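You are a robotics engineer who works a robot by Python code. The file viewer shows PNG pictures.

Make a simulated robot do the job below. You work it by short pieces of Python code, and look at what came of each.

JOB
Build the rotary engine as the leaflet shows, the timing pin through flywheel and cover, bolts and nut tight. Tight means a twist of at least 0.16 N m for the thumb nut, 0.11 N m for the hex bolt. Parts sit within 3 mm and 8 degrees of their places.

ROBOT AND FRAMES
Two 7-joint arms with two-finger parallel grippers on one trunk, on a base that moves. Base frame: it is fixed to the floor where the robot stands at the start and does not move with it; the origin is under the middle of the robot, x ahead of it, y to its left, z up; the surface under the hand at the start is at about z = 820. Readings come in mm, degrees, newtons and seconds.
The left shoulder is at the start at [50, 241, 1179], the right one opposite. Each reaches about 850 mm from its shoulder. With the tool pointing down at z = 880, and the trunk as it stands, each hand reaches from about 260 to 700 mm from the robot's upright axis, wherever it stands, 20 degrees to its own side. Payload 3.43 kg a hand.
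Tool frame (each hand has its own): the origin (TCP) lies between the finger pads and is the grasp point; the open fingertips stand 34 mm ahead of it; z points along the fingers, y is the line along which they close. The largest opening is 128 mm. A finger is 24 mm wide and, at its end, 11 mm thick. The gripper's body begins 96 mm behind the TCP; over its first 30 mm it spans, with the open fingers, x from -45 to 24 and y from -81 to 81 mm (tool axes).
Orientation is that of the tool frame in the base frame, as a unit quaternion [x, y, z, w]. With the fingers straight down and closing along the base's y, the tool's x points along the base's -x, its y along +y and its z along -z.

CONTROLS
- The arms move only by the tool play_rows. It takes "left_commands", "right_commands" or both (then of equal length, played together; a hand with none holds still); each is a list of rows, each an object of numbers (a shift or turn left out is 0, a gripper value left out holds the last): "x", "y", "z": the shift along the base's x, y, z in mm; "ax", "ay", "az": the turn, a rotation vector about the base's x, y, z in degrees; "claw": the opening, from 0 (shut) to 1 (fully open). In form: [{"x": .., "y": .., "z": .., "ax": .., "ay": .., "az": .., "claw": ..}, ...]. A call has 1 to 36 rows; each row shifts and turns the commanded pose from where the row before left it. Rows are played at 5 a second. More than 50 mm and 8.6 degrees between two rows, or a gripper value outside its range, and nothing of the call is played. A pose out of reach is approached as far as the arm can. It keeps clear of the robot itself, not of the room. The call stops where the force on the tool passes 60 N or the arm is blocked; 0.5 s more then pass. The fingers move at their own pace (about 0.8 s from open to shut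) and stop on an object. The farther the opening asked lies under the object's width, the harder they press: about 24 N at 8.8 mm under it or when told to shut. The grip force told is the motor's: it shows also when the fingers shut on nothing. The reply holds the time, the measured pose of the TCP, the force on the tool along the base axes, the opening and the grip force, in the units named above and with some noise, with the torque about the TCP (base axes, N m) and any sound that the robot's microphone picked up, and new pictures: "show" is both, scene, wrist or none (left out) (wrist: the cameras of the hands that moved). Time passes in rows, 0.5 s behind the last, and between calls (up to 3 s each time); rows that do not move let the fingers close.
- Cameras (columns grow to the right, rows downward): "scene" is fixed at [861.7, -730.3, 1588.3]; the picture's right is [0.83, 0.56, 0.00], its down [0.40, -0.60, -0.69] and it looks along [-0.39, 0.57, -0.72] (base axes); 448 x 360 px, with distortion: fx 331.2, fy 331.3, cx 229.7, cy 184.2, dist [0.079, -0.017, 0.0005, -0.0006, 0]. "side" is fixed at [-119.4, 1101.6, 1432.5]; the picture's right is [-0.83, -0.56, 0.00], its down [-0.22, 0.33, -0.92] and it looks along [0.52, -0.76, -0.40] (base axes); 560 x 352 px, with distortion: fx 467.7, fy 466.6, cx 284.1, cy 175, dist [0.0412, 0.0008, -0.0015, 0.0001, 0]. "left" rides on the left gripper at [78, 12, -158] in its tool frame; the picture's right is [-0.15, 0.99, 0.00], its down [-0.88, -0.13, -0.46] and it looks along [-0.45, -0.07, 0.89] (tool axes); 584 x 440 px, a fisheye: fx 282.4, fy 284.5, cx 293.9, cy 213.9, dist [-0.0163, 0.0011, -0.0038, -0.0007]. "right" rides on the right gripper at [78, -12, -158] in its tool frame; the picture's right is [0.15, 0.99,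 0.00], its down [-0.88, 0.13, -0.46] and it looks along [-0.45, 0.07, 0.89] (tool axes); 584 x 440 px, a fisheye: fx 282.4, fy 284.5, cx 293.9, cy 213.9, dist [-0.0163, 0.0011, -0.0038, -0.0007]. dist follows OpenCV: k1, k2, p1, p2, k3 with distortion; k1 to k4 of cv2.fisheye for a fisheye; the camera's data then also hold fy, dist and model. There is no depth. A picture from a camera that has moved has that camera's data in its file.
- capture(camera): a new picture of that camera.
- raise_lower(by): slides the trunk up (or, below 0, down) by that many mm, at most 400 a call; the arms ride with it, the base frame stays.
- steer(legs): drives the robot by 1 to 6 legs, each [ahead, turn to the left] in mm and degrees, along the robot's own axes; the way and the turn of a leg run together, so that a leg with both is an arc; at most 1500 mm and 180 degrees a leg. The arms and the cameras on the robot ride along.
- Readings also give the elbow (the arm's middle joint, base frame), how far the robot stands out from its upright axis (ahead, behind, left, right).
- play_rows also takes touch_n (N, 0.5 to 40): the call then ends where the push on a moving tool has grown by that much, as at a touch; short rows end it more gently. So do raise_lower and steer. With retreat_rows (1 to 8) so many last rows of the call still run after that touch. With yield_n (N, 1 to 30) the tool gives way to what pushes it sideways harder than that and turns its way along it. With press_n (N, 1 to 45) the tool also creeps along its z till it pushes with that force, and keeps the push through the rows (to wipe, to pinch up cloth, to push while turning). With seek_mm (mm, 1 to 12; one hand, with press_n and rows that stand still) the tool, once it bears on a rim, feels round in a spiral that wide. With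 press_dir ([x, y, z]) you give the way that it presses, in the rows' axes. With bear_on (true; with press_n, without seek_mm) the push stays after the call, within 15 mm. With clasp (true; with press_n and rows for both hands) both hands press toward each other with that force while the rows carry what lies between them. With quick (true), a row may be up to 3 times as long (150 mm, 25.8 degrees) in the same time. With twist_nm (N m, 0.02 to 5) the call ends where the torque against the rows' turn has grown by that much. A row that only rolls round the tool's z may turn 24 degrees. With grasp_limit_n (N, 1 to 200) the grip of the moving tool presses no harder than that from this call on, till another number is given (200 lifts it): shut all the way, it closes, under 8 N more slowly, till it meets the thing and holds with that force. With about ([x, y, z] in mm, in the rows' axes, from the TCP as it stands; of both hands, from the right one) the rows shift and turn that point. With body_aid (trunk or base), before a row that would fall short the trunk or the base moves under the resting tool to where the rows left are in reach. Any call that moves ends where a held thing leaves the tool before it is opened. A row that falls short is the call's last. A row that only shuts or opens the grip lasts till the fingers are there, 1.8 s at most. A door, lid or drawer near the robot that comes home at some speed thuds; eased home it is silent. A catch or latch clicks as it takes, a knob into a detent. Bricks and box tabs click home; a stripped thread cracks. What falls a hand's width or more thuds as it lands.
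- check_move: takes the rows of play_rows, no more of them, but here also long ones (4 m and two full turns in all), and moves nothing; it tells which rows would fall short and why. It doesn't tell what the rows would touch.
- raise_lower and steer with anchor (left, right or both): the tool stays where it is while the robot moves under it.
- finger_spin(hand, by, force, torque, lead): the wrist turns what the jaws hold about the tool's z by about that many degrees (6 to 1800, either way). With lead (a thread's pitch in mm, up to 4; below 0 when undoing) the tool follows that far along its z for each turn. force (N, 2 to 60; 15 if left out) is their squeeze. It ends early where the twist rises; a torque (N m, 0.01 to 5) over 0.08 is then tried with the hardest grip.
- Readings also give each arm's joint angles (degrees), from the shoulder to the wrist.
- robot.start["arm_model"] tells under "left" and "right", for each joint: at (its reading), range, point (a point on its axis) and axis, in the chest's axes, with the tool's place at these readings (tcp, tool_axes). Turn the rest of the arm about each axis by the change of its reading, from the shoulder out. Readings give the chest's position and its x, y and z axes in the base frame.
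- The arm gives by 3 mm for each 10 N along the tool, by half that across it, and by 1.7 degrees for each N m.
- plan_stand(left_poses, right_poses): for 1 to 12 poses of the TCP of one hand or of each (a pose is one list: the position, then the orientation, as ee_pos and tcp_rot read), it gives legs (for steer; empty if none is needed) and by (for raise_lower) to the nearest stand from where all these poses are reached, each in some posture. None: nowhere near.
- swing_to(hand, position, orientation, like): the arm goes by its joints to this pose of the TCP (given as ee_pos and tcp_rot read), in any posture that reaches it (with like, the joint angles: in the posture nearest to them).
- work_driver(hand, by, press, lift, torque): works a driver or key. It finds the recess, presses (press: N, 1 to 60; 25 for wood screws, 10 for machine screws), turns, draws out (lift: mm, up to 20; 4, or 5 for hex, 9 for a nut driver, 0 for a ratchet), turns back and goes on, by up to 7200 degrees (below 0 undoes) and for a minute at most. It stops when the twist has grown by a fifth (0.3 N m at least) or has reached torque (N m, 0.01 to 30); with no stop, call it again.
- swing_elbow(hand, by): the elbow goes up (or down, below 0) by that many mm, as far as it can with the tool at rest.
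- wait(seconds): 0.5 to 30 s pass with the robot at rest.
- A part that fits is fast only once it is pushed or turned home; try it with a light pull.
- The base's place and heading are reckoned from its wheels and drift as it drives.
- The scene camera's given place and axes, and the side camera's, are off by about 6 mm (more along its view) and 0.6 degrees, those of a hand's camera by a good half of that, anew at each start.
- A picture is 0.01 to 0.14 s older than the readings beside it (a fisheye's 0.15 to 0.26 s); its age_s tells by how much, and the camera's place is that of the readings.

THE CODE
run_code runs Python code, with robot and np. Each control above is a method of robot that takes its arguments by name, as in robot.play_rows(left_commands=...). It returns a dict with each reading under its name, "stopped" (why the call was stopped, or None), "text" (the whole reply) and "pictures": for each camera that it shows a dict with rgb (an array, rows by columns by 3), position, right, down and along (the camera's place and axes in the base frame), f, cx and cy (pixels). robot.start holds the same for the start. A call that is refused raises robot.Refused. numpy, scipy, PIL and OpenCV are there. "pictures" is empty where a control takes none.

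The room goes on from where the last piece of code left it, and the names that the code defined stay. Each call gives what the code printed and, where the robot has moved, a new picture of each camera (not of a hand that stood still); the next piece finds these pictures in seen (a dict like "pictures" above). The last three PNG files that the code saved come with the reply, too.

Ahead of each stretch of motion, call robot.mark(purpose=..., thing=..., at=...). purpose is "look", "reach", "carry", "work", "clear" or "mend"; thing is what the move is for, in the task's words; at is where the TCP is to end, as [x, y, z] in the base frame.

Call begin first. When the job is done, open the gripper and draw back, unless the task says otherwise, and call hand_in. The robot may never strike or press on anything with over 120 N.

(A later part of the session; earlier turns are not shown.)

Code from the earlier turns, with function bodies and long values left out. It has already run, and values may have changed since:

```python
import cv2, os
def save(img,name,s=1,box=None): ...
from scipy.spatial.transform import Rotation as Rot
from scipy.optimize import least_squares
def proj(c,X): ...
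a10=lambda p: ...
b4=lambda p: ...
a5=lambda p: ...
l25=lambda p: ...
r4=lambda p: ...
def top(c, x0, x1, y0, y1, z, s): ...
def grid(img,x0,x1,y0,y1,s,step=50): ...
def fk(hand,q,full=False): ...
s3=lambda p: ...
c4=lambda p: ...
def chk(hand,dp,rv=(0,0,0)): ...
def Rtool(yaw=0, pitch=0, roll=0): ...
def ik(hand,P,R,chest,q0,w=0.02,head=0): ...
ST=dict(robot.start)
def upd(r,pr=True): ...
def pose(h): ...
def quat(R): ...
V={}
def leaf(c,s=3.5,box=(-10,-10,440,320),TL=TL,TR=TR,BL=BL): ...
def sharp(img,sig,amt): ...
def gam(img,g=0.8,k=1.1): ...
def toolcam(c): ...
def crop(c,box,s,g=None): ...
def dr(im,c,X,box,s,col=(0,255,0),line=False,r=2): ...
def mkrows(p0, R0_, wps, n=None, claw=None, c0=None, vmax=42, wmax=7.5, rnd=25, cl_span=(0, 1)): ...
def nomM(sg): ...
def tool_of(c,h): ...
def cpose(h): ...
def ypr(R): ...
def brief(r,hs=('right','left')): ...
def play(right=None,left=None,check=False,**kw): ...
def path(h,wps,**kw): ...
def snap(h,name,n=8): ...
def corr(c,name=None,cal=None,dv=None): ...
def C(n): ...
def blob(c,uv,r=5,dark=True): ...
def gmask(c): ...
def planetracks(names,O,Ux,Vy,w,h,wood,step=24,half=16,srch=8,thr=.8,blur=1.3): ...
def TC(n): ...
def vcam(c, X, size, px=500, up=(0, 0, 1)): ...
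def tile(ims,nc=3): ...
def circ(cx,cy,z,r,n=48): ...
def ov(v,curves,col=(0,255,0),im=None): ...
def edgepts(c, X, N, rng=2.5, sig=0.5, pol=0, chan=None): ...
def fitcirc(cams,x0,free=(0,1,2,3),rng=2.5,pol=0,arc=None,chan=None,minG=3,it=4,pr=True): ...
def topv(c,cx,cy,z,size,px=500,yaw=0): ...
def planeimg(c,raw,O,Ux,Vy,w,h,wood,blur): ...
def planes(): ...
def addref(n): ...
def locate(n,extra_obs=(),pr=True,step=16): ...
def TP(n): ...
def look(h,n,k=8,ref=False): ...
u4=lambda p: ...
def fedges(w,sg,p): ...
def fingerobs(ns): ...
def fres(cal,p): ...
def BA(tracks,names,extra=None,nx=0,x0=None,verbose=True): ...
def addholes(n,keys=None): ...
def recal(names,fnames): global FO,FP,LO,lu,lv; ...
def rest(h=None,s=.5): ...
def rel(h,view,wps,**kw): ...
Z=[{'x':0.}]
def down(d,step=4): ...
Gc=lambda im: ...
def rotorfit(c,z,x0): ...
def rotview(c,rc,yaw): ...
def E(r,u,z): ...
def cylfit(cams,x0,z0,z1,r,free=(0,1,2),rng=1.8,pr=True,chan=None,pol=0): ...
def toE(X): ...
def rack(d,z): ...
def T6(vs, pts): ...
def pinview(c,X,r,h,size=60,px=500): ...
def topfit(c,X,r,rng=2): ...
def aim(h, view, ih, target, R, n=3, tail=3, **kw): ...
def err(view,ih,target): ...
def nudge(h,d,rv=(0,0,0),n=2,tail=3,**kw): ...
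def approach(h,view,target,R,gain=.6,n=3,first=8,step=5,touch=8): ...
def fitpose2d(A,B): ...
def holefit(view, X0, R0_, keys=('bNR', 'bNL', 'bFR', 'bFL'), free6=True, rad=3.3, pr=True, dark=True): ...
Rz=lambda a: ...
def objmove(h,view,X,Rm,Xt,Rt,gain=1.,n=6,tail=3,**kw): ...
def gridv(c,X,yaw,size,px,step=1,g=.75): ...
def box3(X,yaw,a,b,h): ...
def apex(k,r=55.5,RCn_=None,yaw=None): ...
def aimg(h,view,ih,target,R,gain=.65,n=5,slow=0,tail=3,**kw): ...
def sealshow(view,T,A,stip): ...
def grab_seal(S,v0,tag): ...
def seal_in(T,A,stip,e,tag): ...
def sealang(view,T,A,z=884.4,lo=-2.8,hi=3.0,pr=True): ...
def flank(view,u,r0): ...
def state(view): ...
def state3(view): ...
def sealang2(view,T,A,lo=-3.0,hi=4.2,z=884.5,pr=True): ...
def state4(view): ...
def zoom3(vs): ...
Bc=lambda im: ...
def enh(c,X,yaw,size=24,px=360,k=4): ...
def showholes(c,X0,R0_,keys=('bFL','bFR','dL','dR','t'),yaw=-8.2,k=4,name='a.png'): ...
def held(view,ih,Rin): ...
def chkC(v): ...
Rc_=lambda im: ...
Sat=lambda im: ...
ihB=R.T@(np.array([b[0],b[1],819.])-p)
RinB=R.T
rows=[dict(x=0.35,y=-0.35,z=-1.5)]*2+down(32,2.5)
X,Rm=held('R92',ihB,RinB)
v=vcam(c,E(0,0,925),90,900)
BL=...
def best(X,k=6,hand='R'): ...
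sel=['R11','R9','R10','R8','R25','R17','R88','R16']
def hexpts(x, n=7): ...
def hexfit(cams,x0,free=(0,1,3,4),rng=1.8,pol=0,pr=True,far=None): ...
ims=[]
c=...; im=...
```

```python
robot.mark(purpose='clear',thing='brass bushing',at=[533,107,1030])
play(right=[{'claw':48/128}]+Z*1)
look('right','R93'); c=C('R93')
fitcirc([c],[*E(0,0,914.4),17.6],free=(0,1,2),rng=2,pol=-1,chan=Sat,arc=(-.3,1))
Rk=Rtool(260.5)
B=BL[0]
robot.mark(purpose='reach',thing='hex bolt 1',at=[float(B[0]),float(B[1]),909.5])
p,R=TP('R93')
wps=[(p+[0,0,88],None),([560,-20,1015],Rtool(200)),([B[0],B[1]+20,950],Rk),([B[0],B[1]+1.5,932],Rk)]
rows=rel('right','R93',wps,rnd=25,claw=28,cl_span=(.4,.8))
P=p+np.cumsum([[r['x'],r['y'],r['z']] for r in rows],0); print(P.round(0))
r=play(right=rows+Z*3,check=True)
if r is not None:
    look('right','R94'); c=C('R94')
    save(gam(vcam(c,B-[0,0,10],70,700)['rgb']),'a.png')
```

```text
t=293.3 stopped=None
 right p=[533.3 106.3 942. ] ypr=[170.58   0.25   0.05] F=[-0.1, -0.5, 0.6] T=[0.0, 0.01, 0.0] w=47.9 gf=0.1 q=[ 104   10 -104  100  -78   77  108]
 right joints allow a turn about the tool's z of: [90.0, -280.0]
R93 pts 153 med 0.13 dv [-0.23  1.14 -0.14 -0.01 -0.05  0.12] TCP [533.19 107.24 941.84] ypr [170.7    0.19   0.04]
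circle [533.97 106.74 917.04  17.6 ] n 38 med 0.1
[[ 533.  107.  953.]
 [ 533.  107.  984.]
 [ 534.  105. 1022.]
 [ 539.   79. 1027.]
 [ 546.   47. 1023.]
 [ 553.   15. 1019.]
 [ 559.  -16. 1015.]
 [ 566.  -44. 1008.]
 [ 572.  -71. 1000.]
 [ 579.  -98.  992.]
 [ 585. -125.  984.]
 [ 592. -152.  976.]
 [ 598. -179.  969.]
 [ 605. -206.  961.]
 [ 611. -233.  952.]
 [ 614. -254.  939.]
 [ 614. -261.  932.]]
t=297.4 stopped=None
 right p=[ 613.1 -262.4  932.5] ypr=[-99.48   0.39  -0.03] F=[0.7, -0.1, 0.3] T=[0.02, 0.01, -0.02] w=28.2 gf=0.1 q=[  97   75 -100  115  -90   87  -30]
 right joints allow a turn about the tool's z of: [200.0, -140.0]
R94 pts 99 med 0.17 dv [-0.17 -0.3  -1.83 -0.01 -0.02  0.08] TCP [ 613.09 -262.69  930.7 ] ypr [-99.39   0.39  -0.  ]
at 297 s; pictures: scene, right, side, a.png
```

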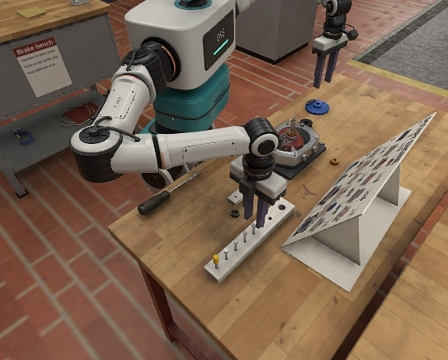

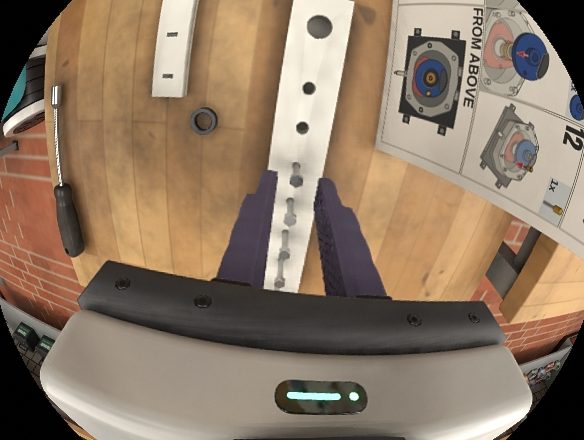

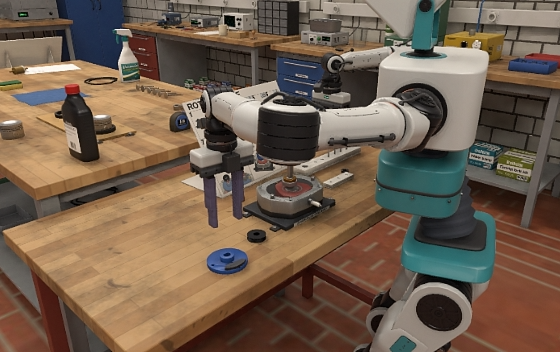

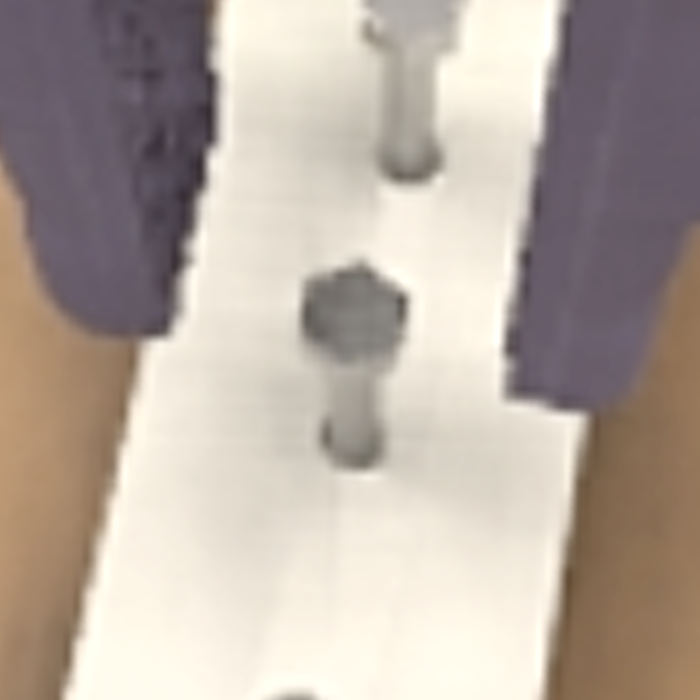

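```python
x=hexfit([C('R94')],[*BL[0],5,-9.5],free=(0,1,3,4),pol=1,far=0.6)
x=hexfit([C(n) for n in ('R94','R25','R17','R24','R87','R88')],[*BL[0],5,-9.5],free=(0,1,2,3,4),pol=0,far=0.3)
approach('right','R94',[613.5,-262.6,909.6],Rk,gain=.6,first=9,step=4,touch=6)
look('right','R95'); c=C('R95')
x=hexfit([c],[*BL[0],5,-9.5],free=(0,1,3,4),pol=1,far=0.6)
save(gam(vcam(c,B-[0,0,5],50,700)['rgb']),'a.png')
```

```text
hex [ 613.3  -262.34  880.6     5.09   -5.96] n 28 med 0.1
hex [ 613.41 -262.54  881.13    4.65   -7.26] n 154 med 0.18
t=299.4 stopped=None
 right p=[ 614.1 -262.5  909.9] ypr=[-99.41  -0.42  -0.05] F=[-0.8, -0.2, -0.3] T=[0.03, 0.02, 0.01] w=28.2 gf=0.1 q=[  95   75 -101  114  -91   83  -30]
 right joints allow a turn about the tool's z of: [200.0, -140.0]
R95 pts 88 med 0.18 dv [-0.34 -0.19  0.06 -0.08 -0.   -0.03] TCP [ 613.72 -262.87  910.09] ypr [-99.43  -0.34  -0.03]
hex [ 613.58 -262.57  880.6     4.94   -9.54] n 28 med 0.12
at 299 s; pictures: scene, right, side, a.png
```

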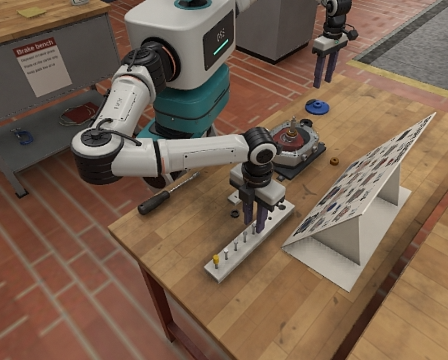

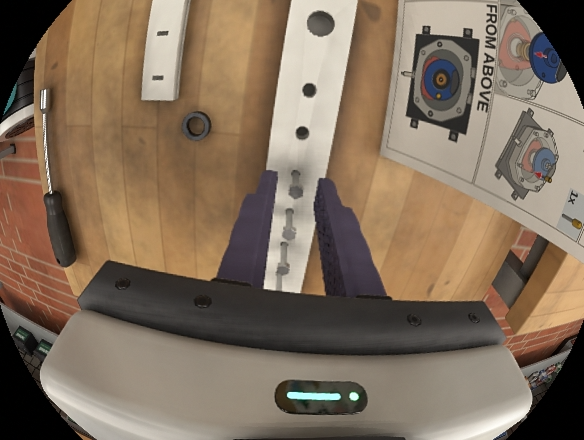

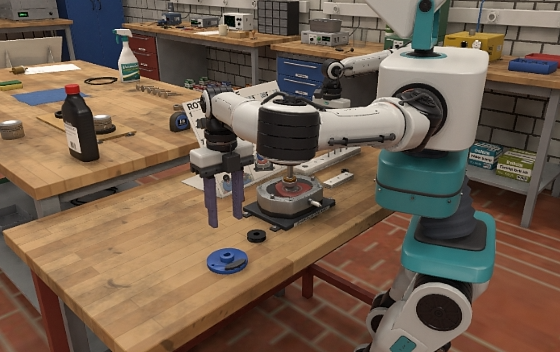

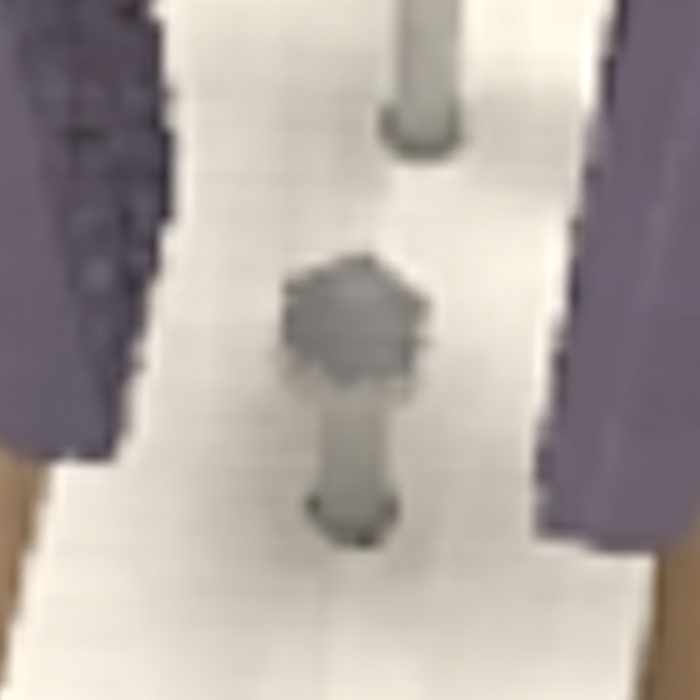

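```python
play(right=[{'z':-0.6,'claw':20/128},{'claw':0.}]+Z*2)
look('right','R96'); c=C('R96')
save(gam(vcam(c,B-[0,0,5],50,700)['rgb']),'a.png')
print(ST['right_mean force'])
```

```text
t=301.0 stopped=None
 right p=[ 614.5 -263.3  910.9] ypr=[-99.81  -0.29   0.05] F=[0.6, -0.1, -0.1] T=[0.01, 0.02, -0.04] w=9.0 gf=23.8 q=[  97   75 -104  114  -91   83  -30]
 right joints allow a turn about the tool's z of: [200.0, -140.0]
R96 pts 101 med 0.23 dv [-0.83  0.41 -1.17  0.04  0.05 -0.09] TCP [ 613.47 -262.73  909.69] ypr [-99.9   -0.32  -0.01]
[0.08, 0.0, 0.11]
at 301 s; pictures: scene, right, side, a.png
```

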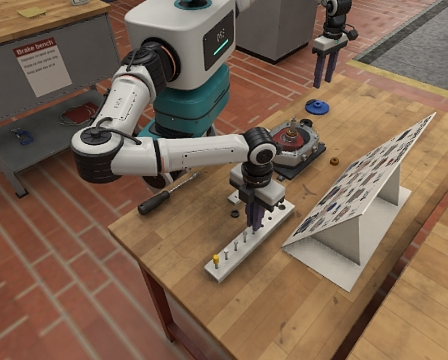

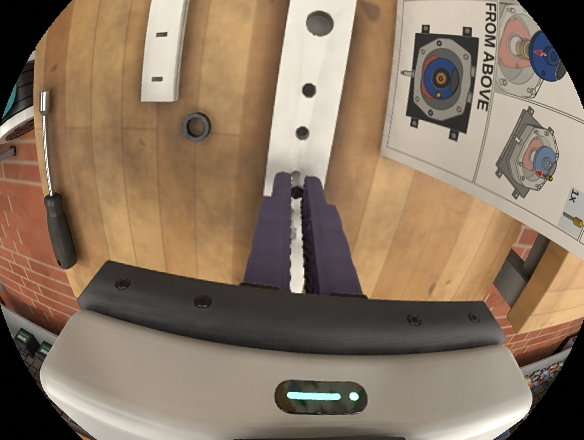

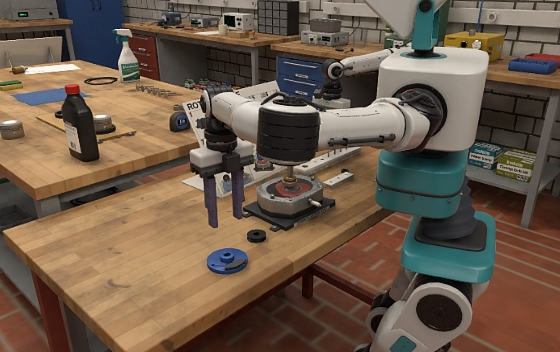

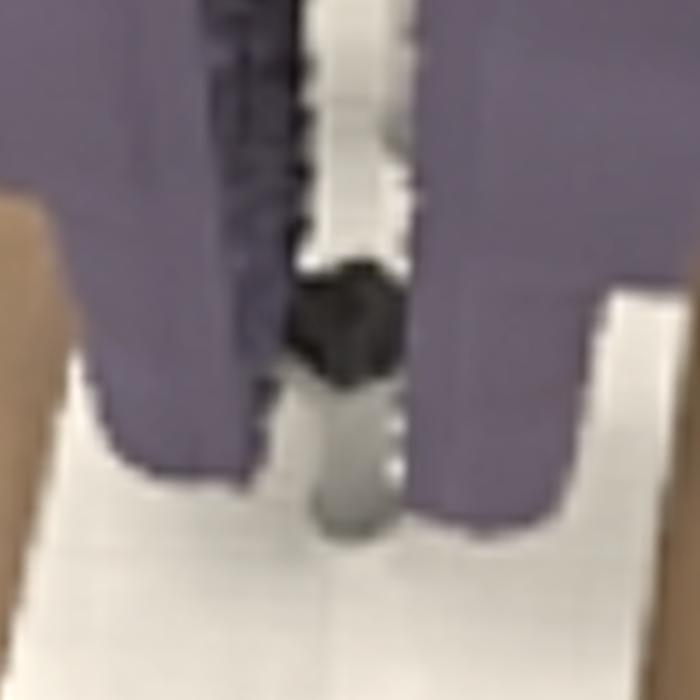

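```python
HO={'FR':E(58.1,57.2,895),'NL':E(-58.1,-57.2,895),'FL':E(-58.1,57.2,895),'NR':E(58.1,-57.2,895)}
robot.mark(purpose='carry',thing='hex bolt 1',at=[float(HO['FR'][0]),float(HO['FR'][1]),938.])
play(right=[{'z':z} for z in (4,8,11,11,8)]+Z*2)
look('right','R97'); c=C('R97'); p,R=TP('R97')
p0,R0_=TP('R96')
ihH=R0_.T@(np.array([613.5,-262.6,880.8])-p0); RinH=R0_.T; print(ihH)
ims=[]
for n in ('R96','R97'):
    X,Rm=held(n,ihH,RinH); v=vcam(C(n),X+Rm@[0,0,-45],30,750); im=gam(v['rgb']).copy()
    for dz,col in ((-37.5,(0,255,0)),(-56,(255,0,0)),(-61,(0,128,255))):
        for u in proj(v,circ(*(X+Rm@[0,0,dz]),3,n=36)): cv2.circle(im,(int(round(u[0])),int(round(u[1]))),1,col,-1)
    ims.append(im)
save(tile(ims,2),'a.png')
```

```text
t=302.5 stopped=None
 right p=[ 615.1 -263.6  951.7] ypr=[-99.89  -0.35   0.  ] F=[-0.4, -0.6, -0.6] T=[-0.03, 0.0, 0.0] w=9.0 gf=24.4 q=[ 101   75 -100  114  -87   89  -30]
 right joints allow a turn about the tool's z of: [200.0, -140.0]
R97 pts 127 med 0.16 dv [-0.66  0.15 -1.46 -0.03 -0.02 -0.02] TCP [ 614.51 -263.5   950.31] ypr [-99.91  -0.32   0.03]
[-0.028  0.015 28.888]
at 303 s; pictures: scene, right, side, a.png
```

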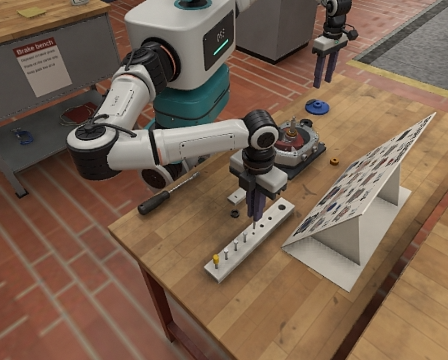

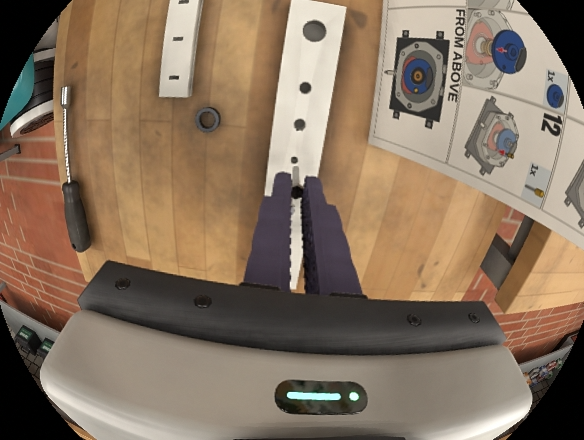

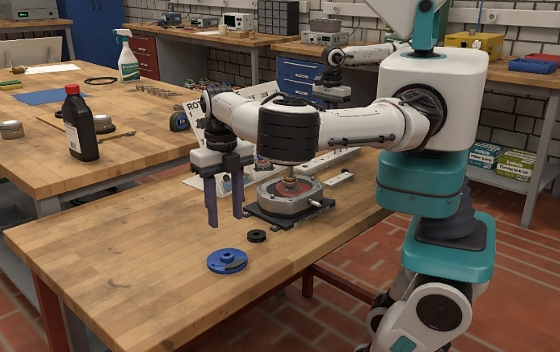

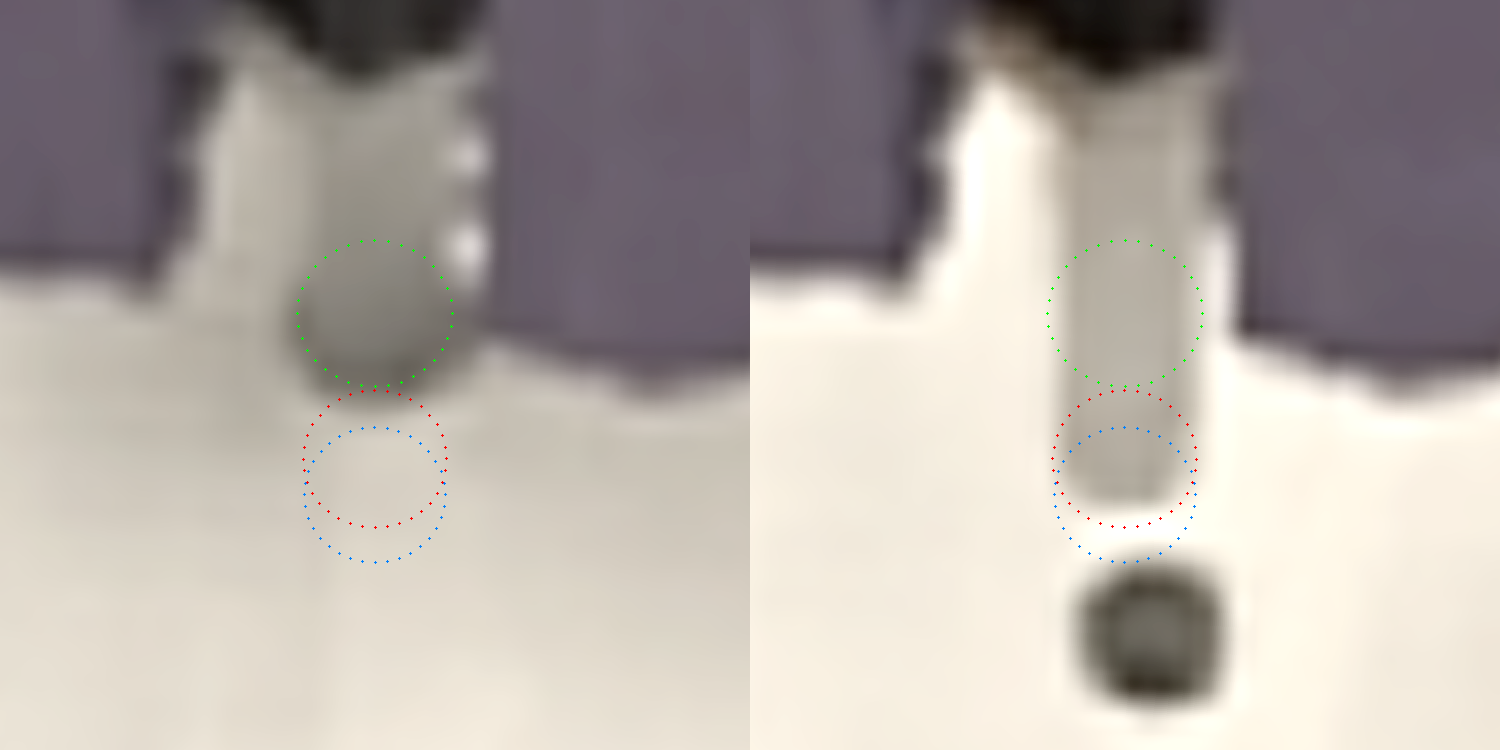

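```python
ihT=ihH+RinH@np.array([0,0,-55.5]); print(ihT)
Rt=Rtool(260.5); pt=HO['FR']+[0,0,7]-Rt@ihT; print(pt)
wps=[([600,-120,1000],Rt),(pt+[0,-1.2,14],Rt),(pt+[0,-1.2,0],Rt)]
rows=rel('right','R97',wps,rnd=20)
P=p+np.cumsum([[r['x'],r['y'],r['z']] for r in rows],0); print(P.round(0))
r=play(right=rows+Z*3,check=True)
def holeview(view,H,name='a.png',ih=None):
    c=C(view); p,R=TP(view); v=vcam(c,H,36,720); im=gam(v['rgb']).copy(); L=[(circ(*H,3.3,n=36),(255,0,0)),(circ(H[0],H[1],885,3.3,n=36),(0,128,255))]
    if ih is not None:
        T=p+R@ih; L.append((circ(T[0],T[1],T[2]+1.9,3,n=36),(0,255,0))); print('tip-hole',(T-H).round(2))
    im2=im.copy()
    for XX,col in L:
        for u in proj(v,XX): cv2.circle(im,(int(round(u[0])),int(round(u[1]))),1,col,-1)
    save(np.hstack([im2,im]),name)
if r is not None:
    look('right','R98'); holeview('R98',HO['FR'],ih=ihT)
```

```text
[-0.34   0.021 84.387]
[580.295  40.412 986.387]
[[ 613. -253.  954.]
 [ 611. -224.  964.]
 [ 607. -186.  977.]
 [ 603. -147.  991.]
 [ 599. -108. 1000.]
 [ 594.  -68. 1000.]
 [ 588.  -27. 1000.]
 [ 583.   14. 1000.]
 [ 581.   37.  994.]
 [ 580.   39.  986.]]
t=305.2 stopped=None
 right p=[579.8  42.2 986.7] ypr=[-99.43  -0.16  -0.3 ] F=[0.7, -0.5, -0.6] T=[0.01, 0.01, -0.01] w=9.0 gf=23.8 q=[103  23 -96 102 -78  86   8]
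 right joints allow a turn about the tool's z of: [190.0, -180.0]
R98 pts 135 med 0.16 dv [-0.29  0.47 -0.9  -0.09 -0.14  0.08] TCP [579.95  42.47 985.94] ypr [-99.35  -0.1   -0.15]
tip-hole [-0.54  2.24  6.55]
at 305 s; pictures: scene, right, side, a.png
```

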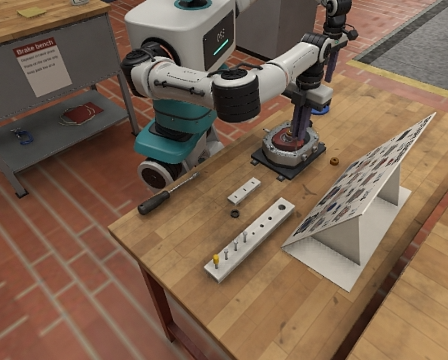

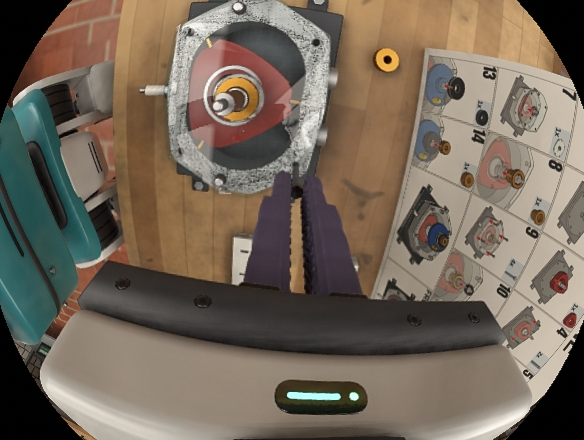

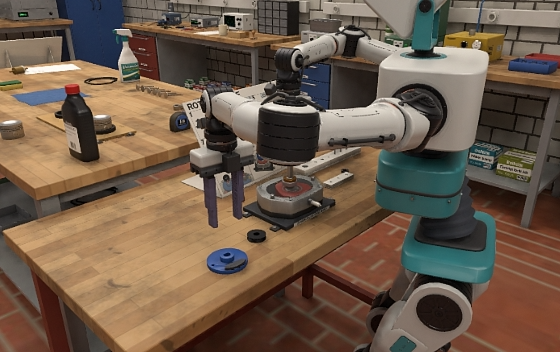

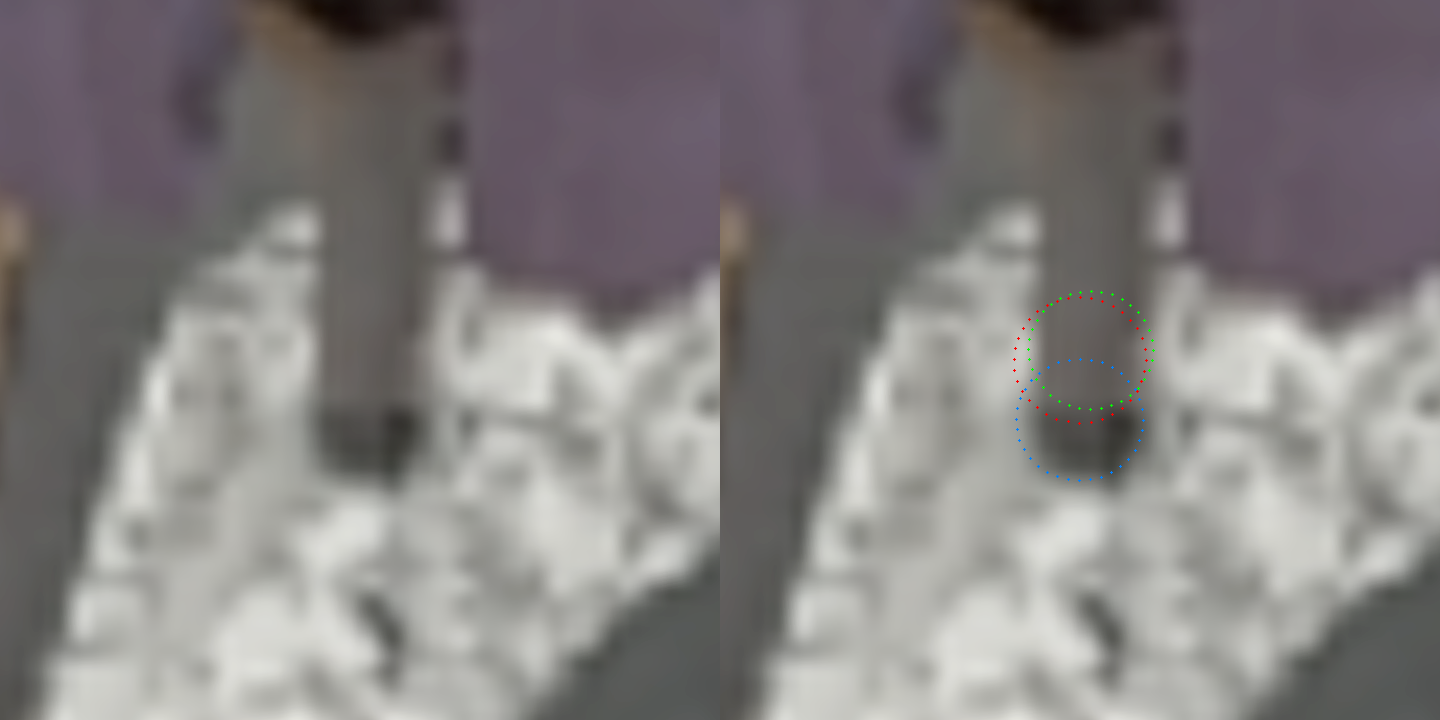

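```python
nudge('right',[0.35,-1.5,-3.0],n=3,touch_n=4)
look('right','R99'); holeview('R99',HO['FR'],ih=ihT)
cams2=[C(n) for n in ('R93','R98','R99')]
bb=fitcirc(cams2,[*E(0,0,915),17.6],rng=2,pol=-1,chan=Sat,arc=(-.9,.3))
ims=[]
for c in cams2[:2]:
    v=vcam(c,E(0,0,912),60,600); im=gam(v['rgb']).copy()
    for XX,col in ((circ(*bb),(0,255,0)),(circ(*E(0,0,906.4),21),(0,128,255)),(circ(*E(0,0,906.4),18),(255,0,0))):
        for u in proj(v,XX): cv2.circle(im,(int(round(u[0])),int(round(u[1]))),1,col,-1)
    ims.append(im)
save(tile(ims,2),'b.png')
```

```text
t=306.6 stopped=None
 right p=[581.5  37.5 984.7] ypr=[-99.45  -0.04  -0.28] F=[-0.1, -0.4, 0.3] T=[-0.01, -0.03, -0.02] w=9.0 gf=23.7 q=[103  24 -96 102 -79  86   8]
 right joints allow a turn about the tool's z of: [190.0, -180.0]
R99 pts 132 med 0.18 dv [-1.47  1.43 -0.28 -0.03 -0.09  0.08] TCP [580.42  38.85 984.46] ypr [-99.37  -0.02  -0.18]
tip-hole [-0.14 -1.49  5.07]
circle [533.55 106.74 917.24  17.55] n 92 med 0.11
at 307 s; pictures: scene, right, side, a.png, b.png
```

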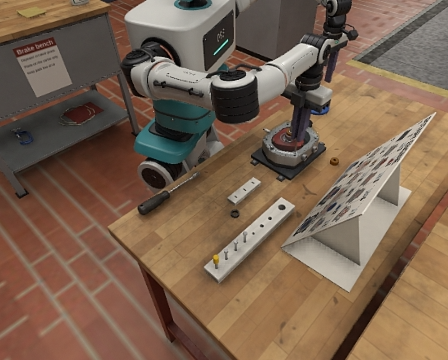

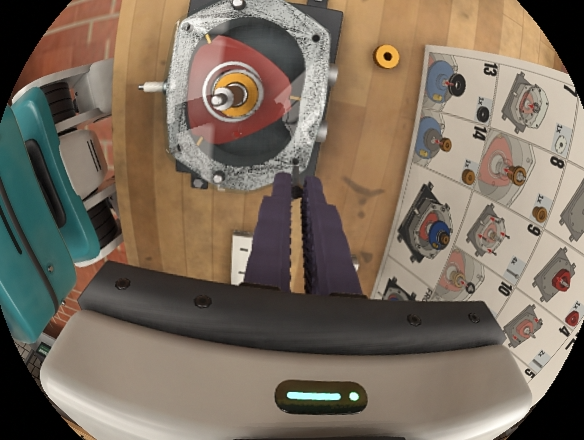

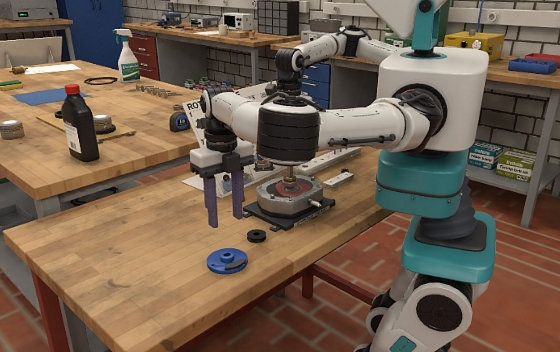

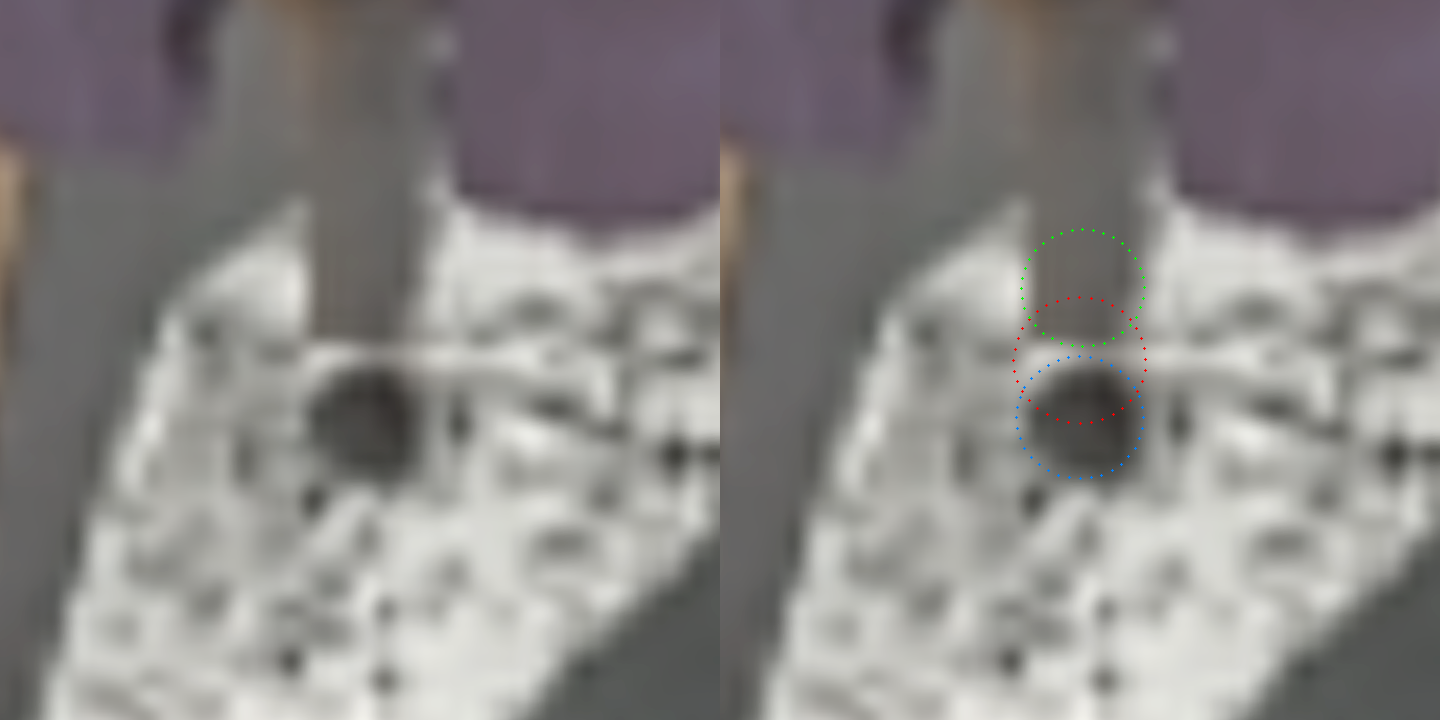

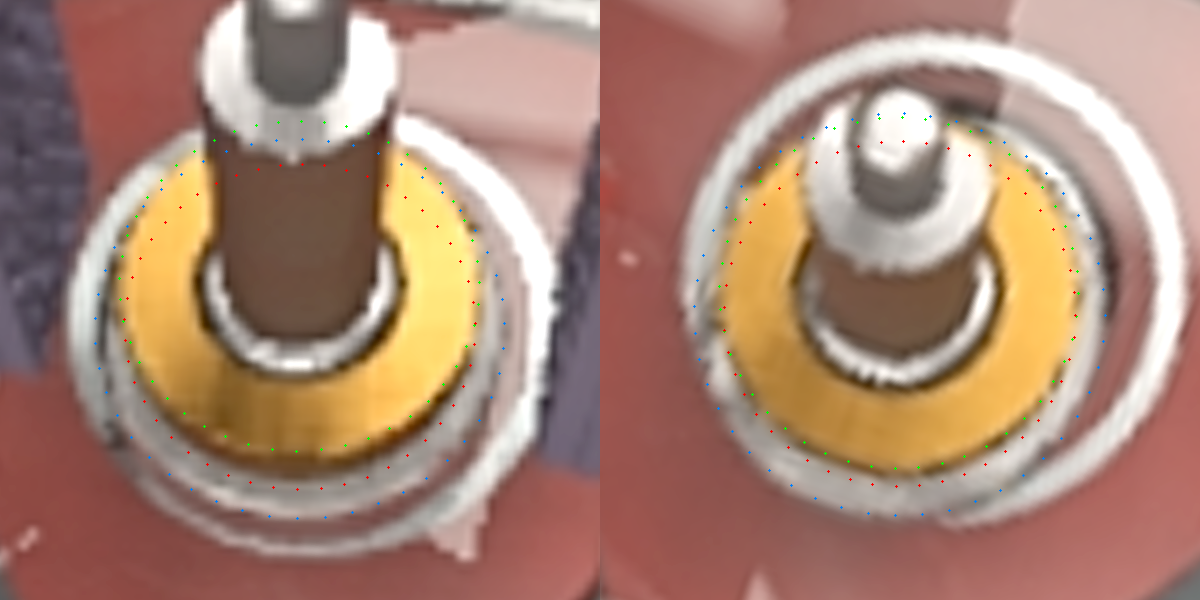

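```python
nudge('right',[0.1,1.1,-3.0],n=3,touch_n=4)
look('right','R100'); holeview('R100',HO['FR'],ih=ihT)
Gb=lambda im:im[...,0]
bb=fitcirc(cams2,[*E(0,0,915),10.4],rng=1.5,pol=1,chan=Sat,arc=(-.2,1))
```

```text
t=308.0 stopped=None
 right p=[580.1  41.1 983.4] ypr=[-99.37  -0.1   -0.21] F=[0.5, -0.5, 0.2] T=[-0.03, 0.0, 0.0] w=9.0 gf=23.7 q=[102  24 -97 102 -79  86   8]
 right joints allow a turn about the tool's z of: [190.0, -180.0]
R100 pts 130 med 0.17 dv [-1.06 -0.1  -1.32 -0.11 -0.06 -0.01] TCP [579.25  40.72 982.26] ypr [-99.38   0.    -0.13]
tip-hole [-1.23  0.34  2.87]
circle [533.43 106.64 916.37  10.26] n 125 med 0.1
at 308 s; pictures: scene, side, a.png
```

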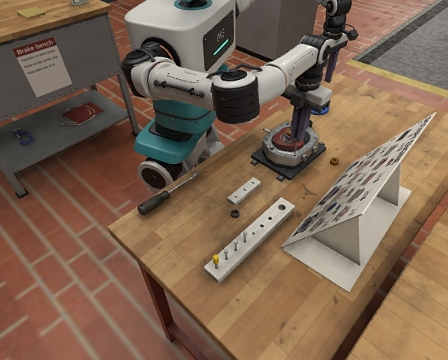

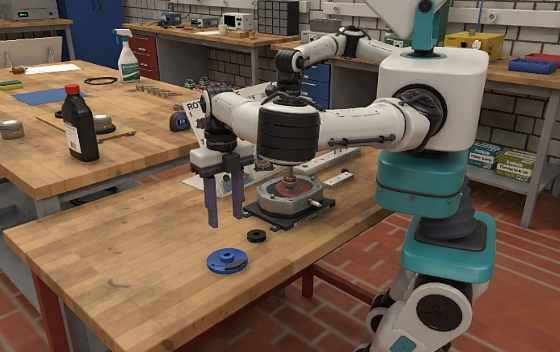

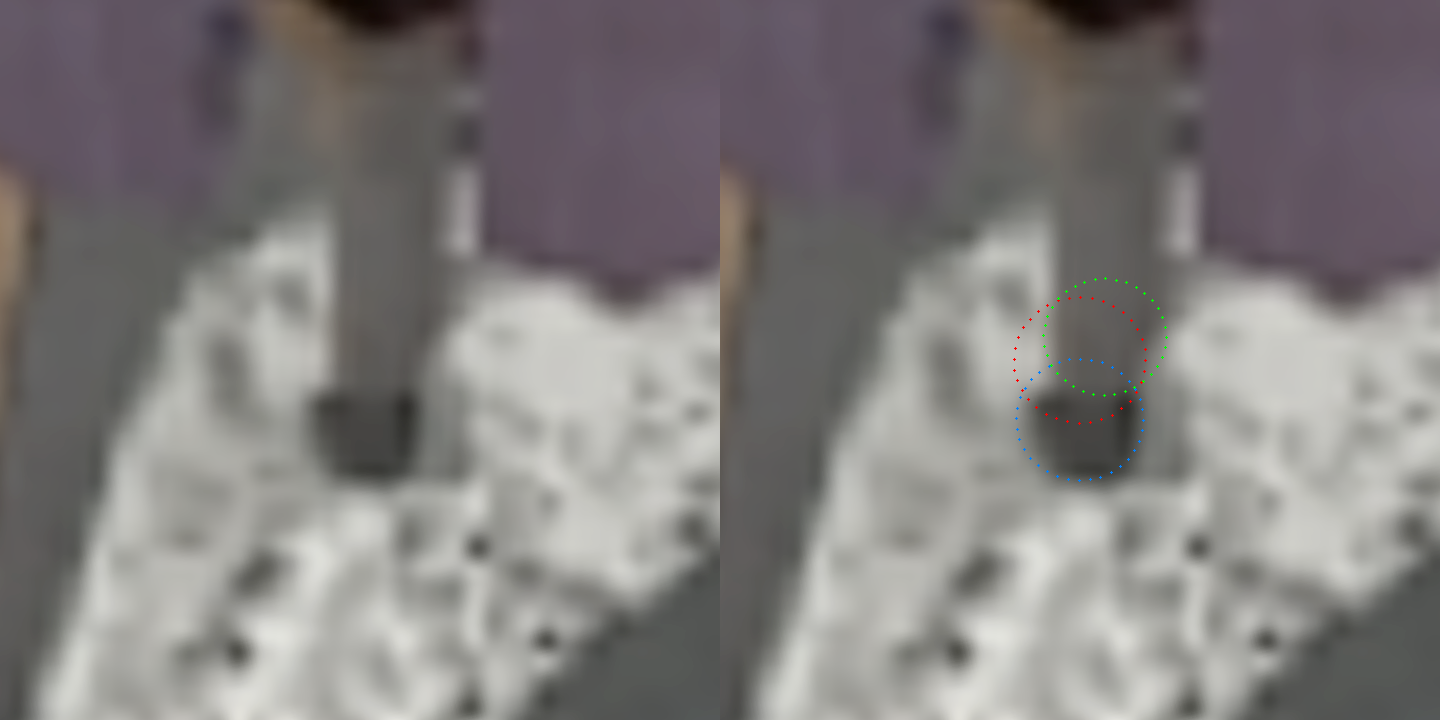

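```python
rows=[dict(x=0.35,y=-0.05,z=-1.2)]*2+down(8,2)+down(46,4)
play(right=[dict(r) for r in rows]+Z*2,touch_n=4)
look('right','R101'); p,R=TP('R101'); print('tip',p+R@ihT-HO['FR'],'head',p+R@ihH)
save(gam(vcam(C('R101'),HO['FR']+[0,0,5],40,720)['rgb']),'a.png')
```

```text
t=310.3 stopped=stopped in row 9 (right hand): the force on the tool changed by as much as was asked; the commanded pose now lies on the row's line, as far along as the tool got
 right p=[582.3  39.6 968. ] ypr=[-99.43  -0.    -0.3 ] F=[-0.4, -0.2, 0.5] T=[0.03, 0.03, 0.02] w=9.0 gf=24.2 q=[101  24 -98 102 -80  85   8]
 right joints allow a turn about the tool's z of: [190.0, -180.0] | stopped in row 9 (right hand): the force on the tool changed by as much as was asked; the commanded pose now lies on the row's line, as far along as the tool got
R101 pts 112 med 0.18 dv [-0.73  0.42 -0.05  0.01 -0.08  0.07] TCP [581.87  40.06 967.97] ypr [-99.36  -0.03  -0.22]
tip [  1.264  -0.257 -11.412] head [581.774  40.063 939.087]
at 310 s; pictures: scene, right, side, a.png
```

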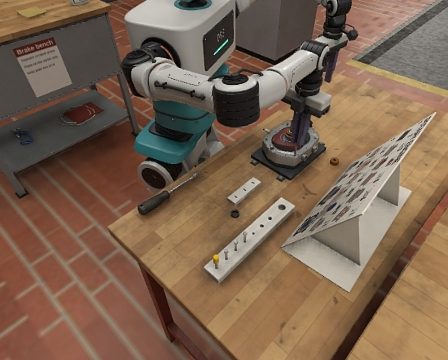

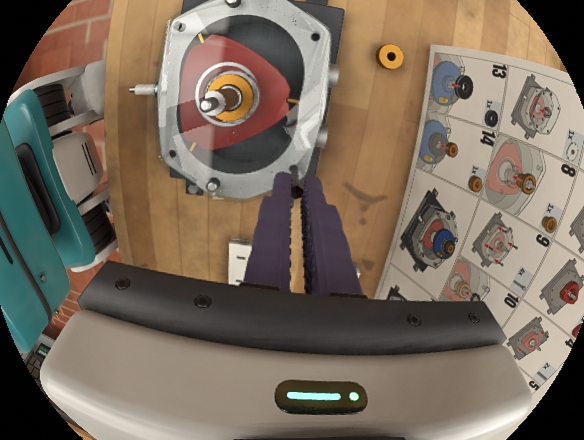

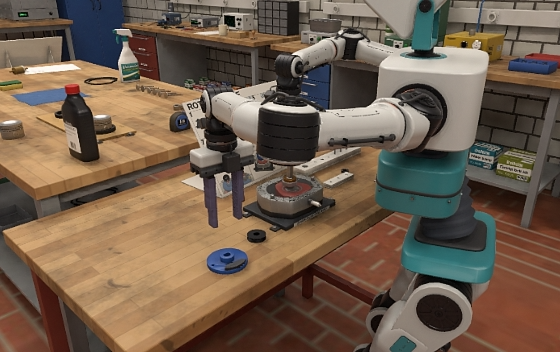

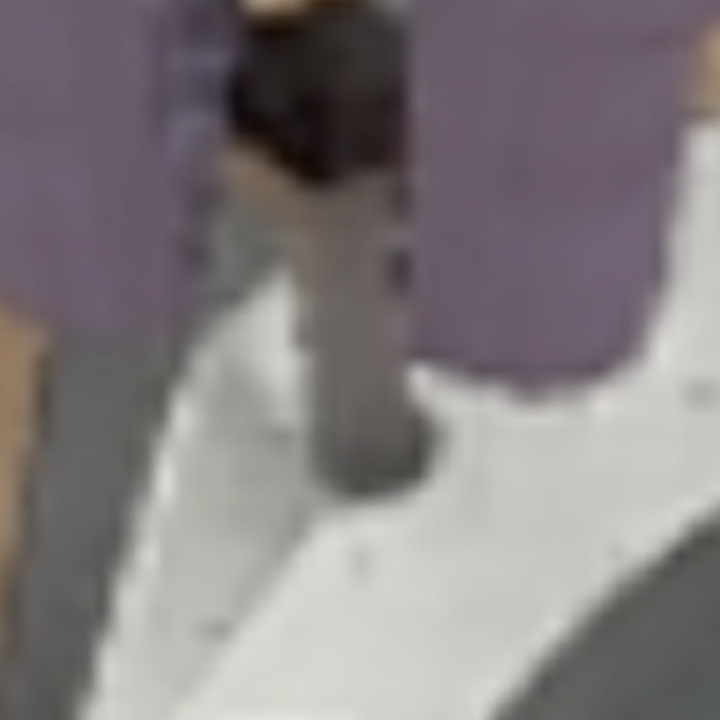

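```python
rows=[dict(x=-0.5,y=0.05,z=-0.3)]*2+down(6,2)+down(38,4)
play(right=[dict(r) for r in rows]+Z*2,touch_n=5)
look('right','R102'); p,R=TP('R102'); print('tip',p+R@ihT-HO['FR'],'head',p+R@ihH)
save(gam(vcam(C('R102'),HO['FR']+[0,0,5],40,720)['rgb']),'a.png')
```

```text
t=313.7 stopped=stopped in row 14 (right hand): the force on the tool changed by as much as was asked; the commanded pose now lies on the row's line, as far along as the tool got
 right p=[580.2  40.  935.4] ypr=[-99.52  -0.05  -0.26] F=[-1.3, 0.3, -0.3] T=[0.02, -0.02, 0.04] w=9.0 gf=24.6 q=[  98   24 -100  103  -84   82    9]
 right joints allow a turn about the tool's z of: [160.0, -180.0] | stopped in row 14 (right hand): the force on the tool changed by as much as was asked; the commanded pose now lies on the row's line, as far along as the tool got
R102 pts 85 med 0.2 dv [-0.43  0.3  -1.5  -0.03 -0.09  0.11] TCP [580.14  40.24 933.92] ypr [-99.4   -0.03  -0.17]
tip [ -0.394  -0.079 -45.47 ] head [580.07   40.242 905.029]
at 314 s; pictures: scene, right, side, a.png
```

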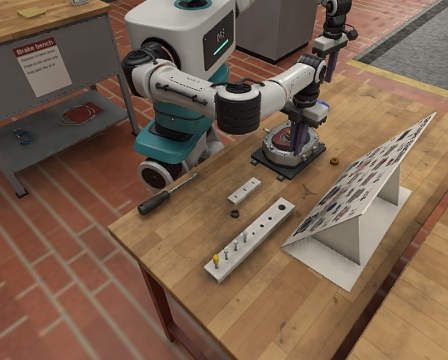

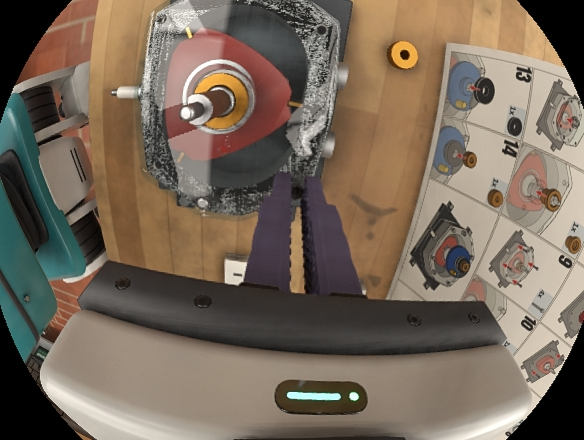

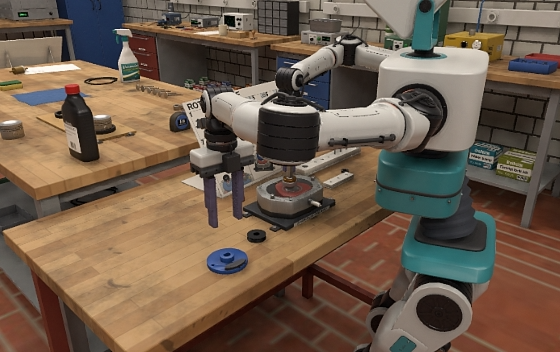

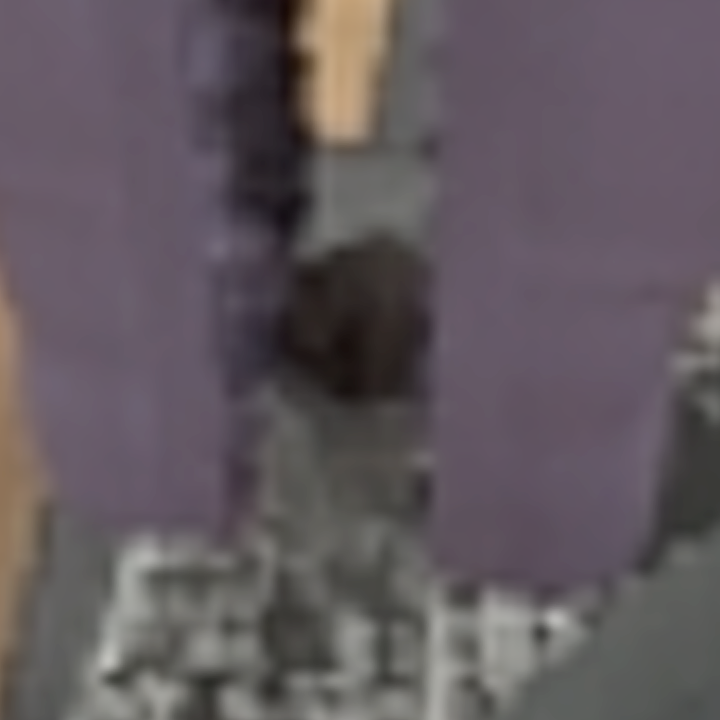

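```python
robot.mark(purpose='work',thing='hex bolt 1',at=[580.2,40.2,930.])
r=robot.finger_spin(hand='right',by=720,lead=1.0,torque=0.16,force=20); print(r['text']); upd(r,False)
look('right','R103'); p,R=TP('R103')
save(gam(vcam(C('R103'),HO['FR']+[0,0,5],40,720)['rgb']),'a.png')
```

```text
t: 358.1
left_ee_pos: [500.1, 413.4, 960.6]
left_tcp_rot: [0.989, -0.149, 0.001, -0.002]
left_wrist_force: [0.1, -0.1, 0.9]
left_mean force: [0.1, 0.0, 0.24]
left_wrist_torque: [0.01, -0.04, 0.0]
left_grip_width: 51.9
left_grasp_force: 0.0
left_joint angles: [112.0, 66.2, -112.3, 112.7, -83.0, 84.7, 16.2]
left_elbow: [239.2, 559.2, 1222.6]
right_ee_pos: [580.1, 40.5, 932.3]
right_tcp_rot: [0.767, 0.642, -0.004, 0.0]
right_wrist_force: [0.5, 0.3, -0.3]
right_mean force: [0.23, -0.56, 0.06]
right_wrist_torque: [0.02, 0.0, 0.0]
right_grip_width: 16.1
right_grasp_force: 0.0
right_joint angles: [86.5, 23.7, -87.1, 102.6, -92.5, 92.5, 10.1]
right_elbow: [561.8, -259.1, 1157.9]
trunk travel left (down, up): [-346.0, 55.0]
robot x, y, heading: [160.4, 17.2, 11.1]
stands out: [498.0, 280.0, 585.0, 402.0]
chest position: [158.7, 14.8, 1174.2]
chest axes: [[0.9809, 0.1945, 0.0], [-0.1945, 0.9809, 0.0], [0.0, 0.0, 1.0]]
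stops so far: 2, the hardest at 83 N
fingers rolled: 720.0
strokes: 6
R103 pts 80 med 0.2 dv [-0.32 -0.16 -2.11 -0.04 -0.07  0.09] TCP [579.82  40.03 932.05] ypr [-99.96   0.44  -0.19]
at 358 s; pictures: scene, right, side, a.png
```

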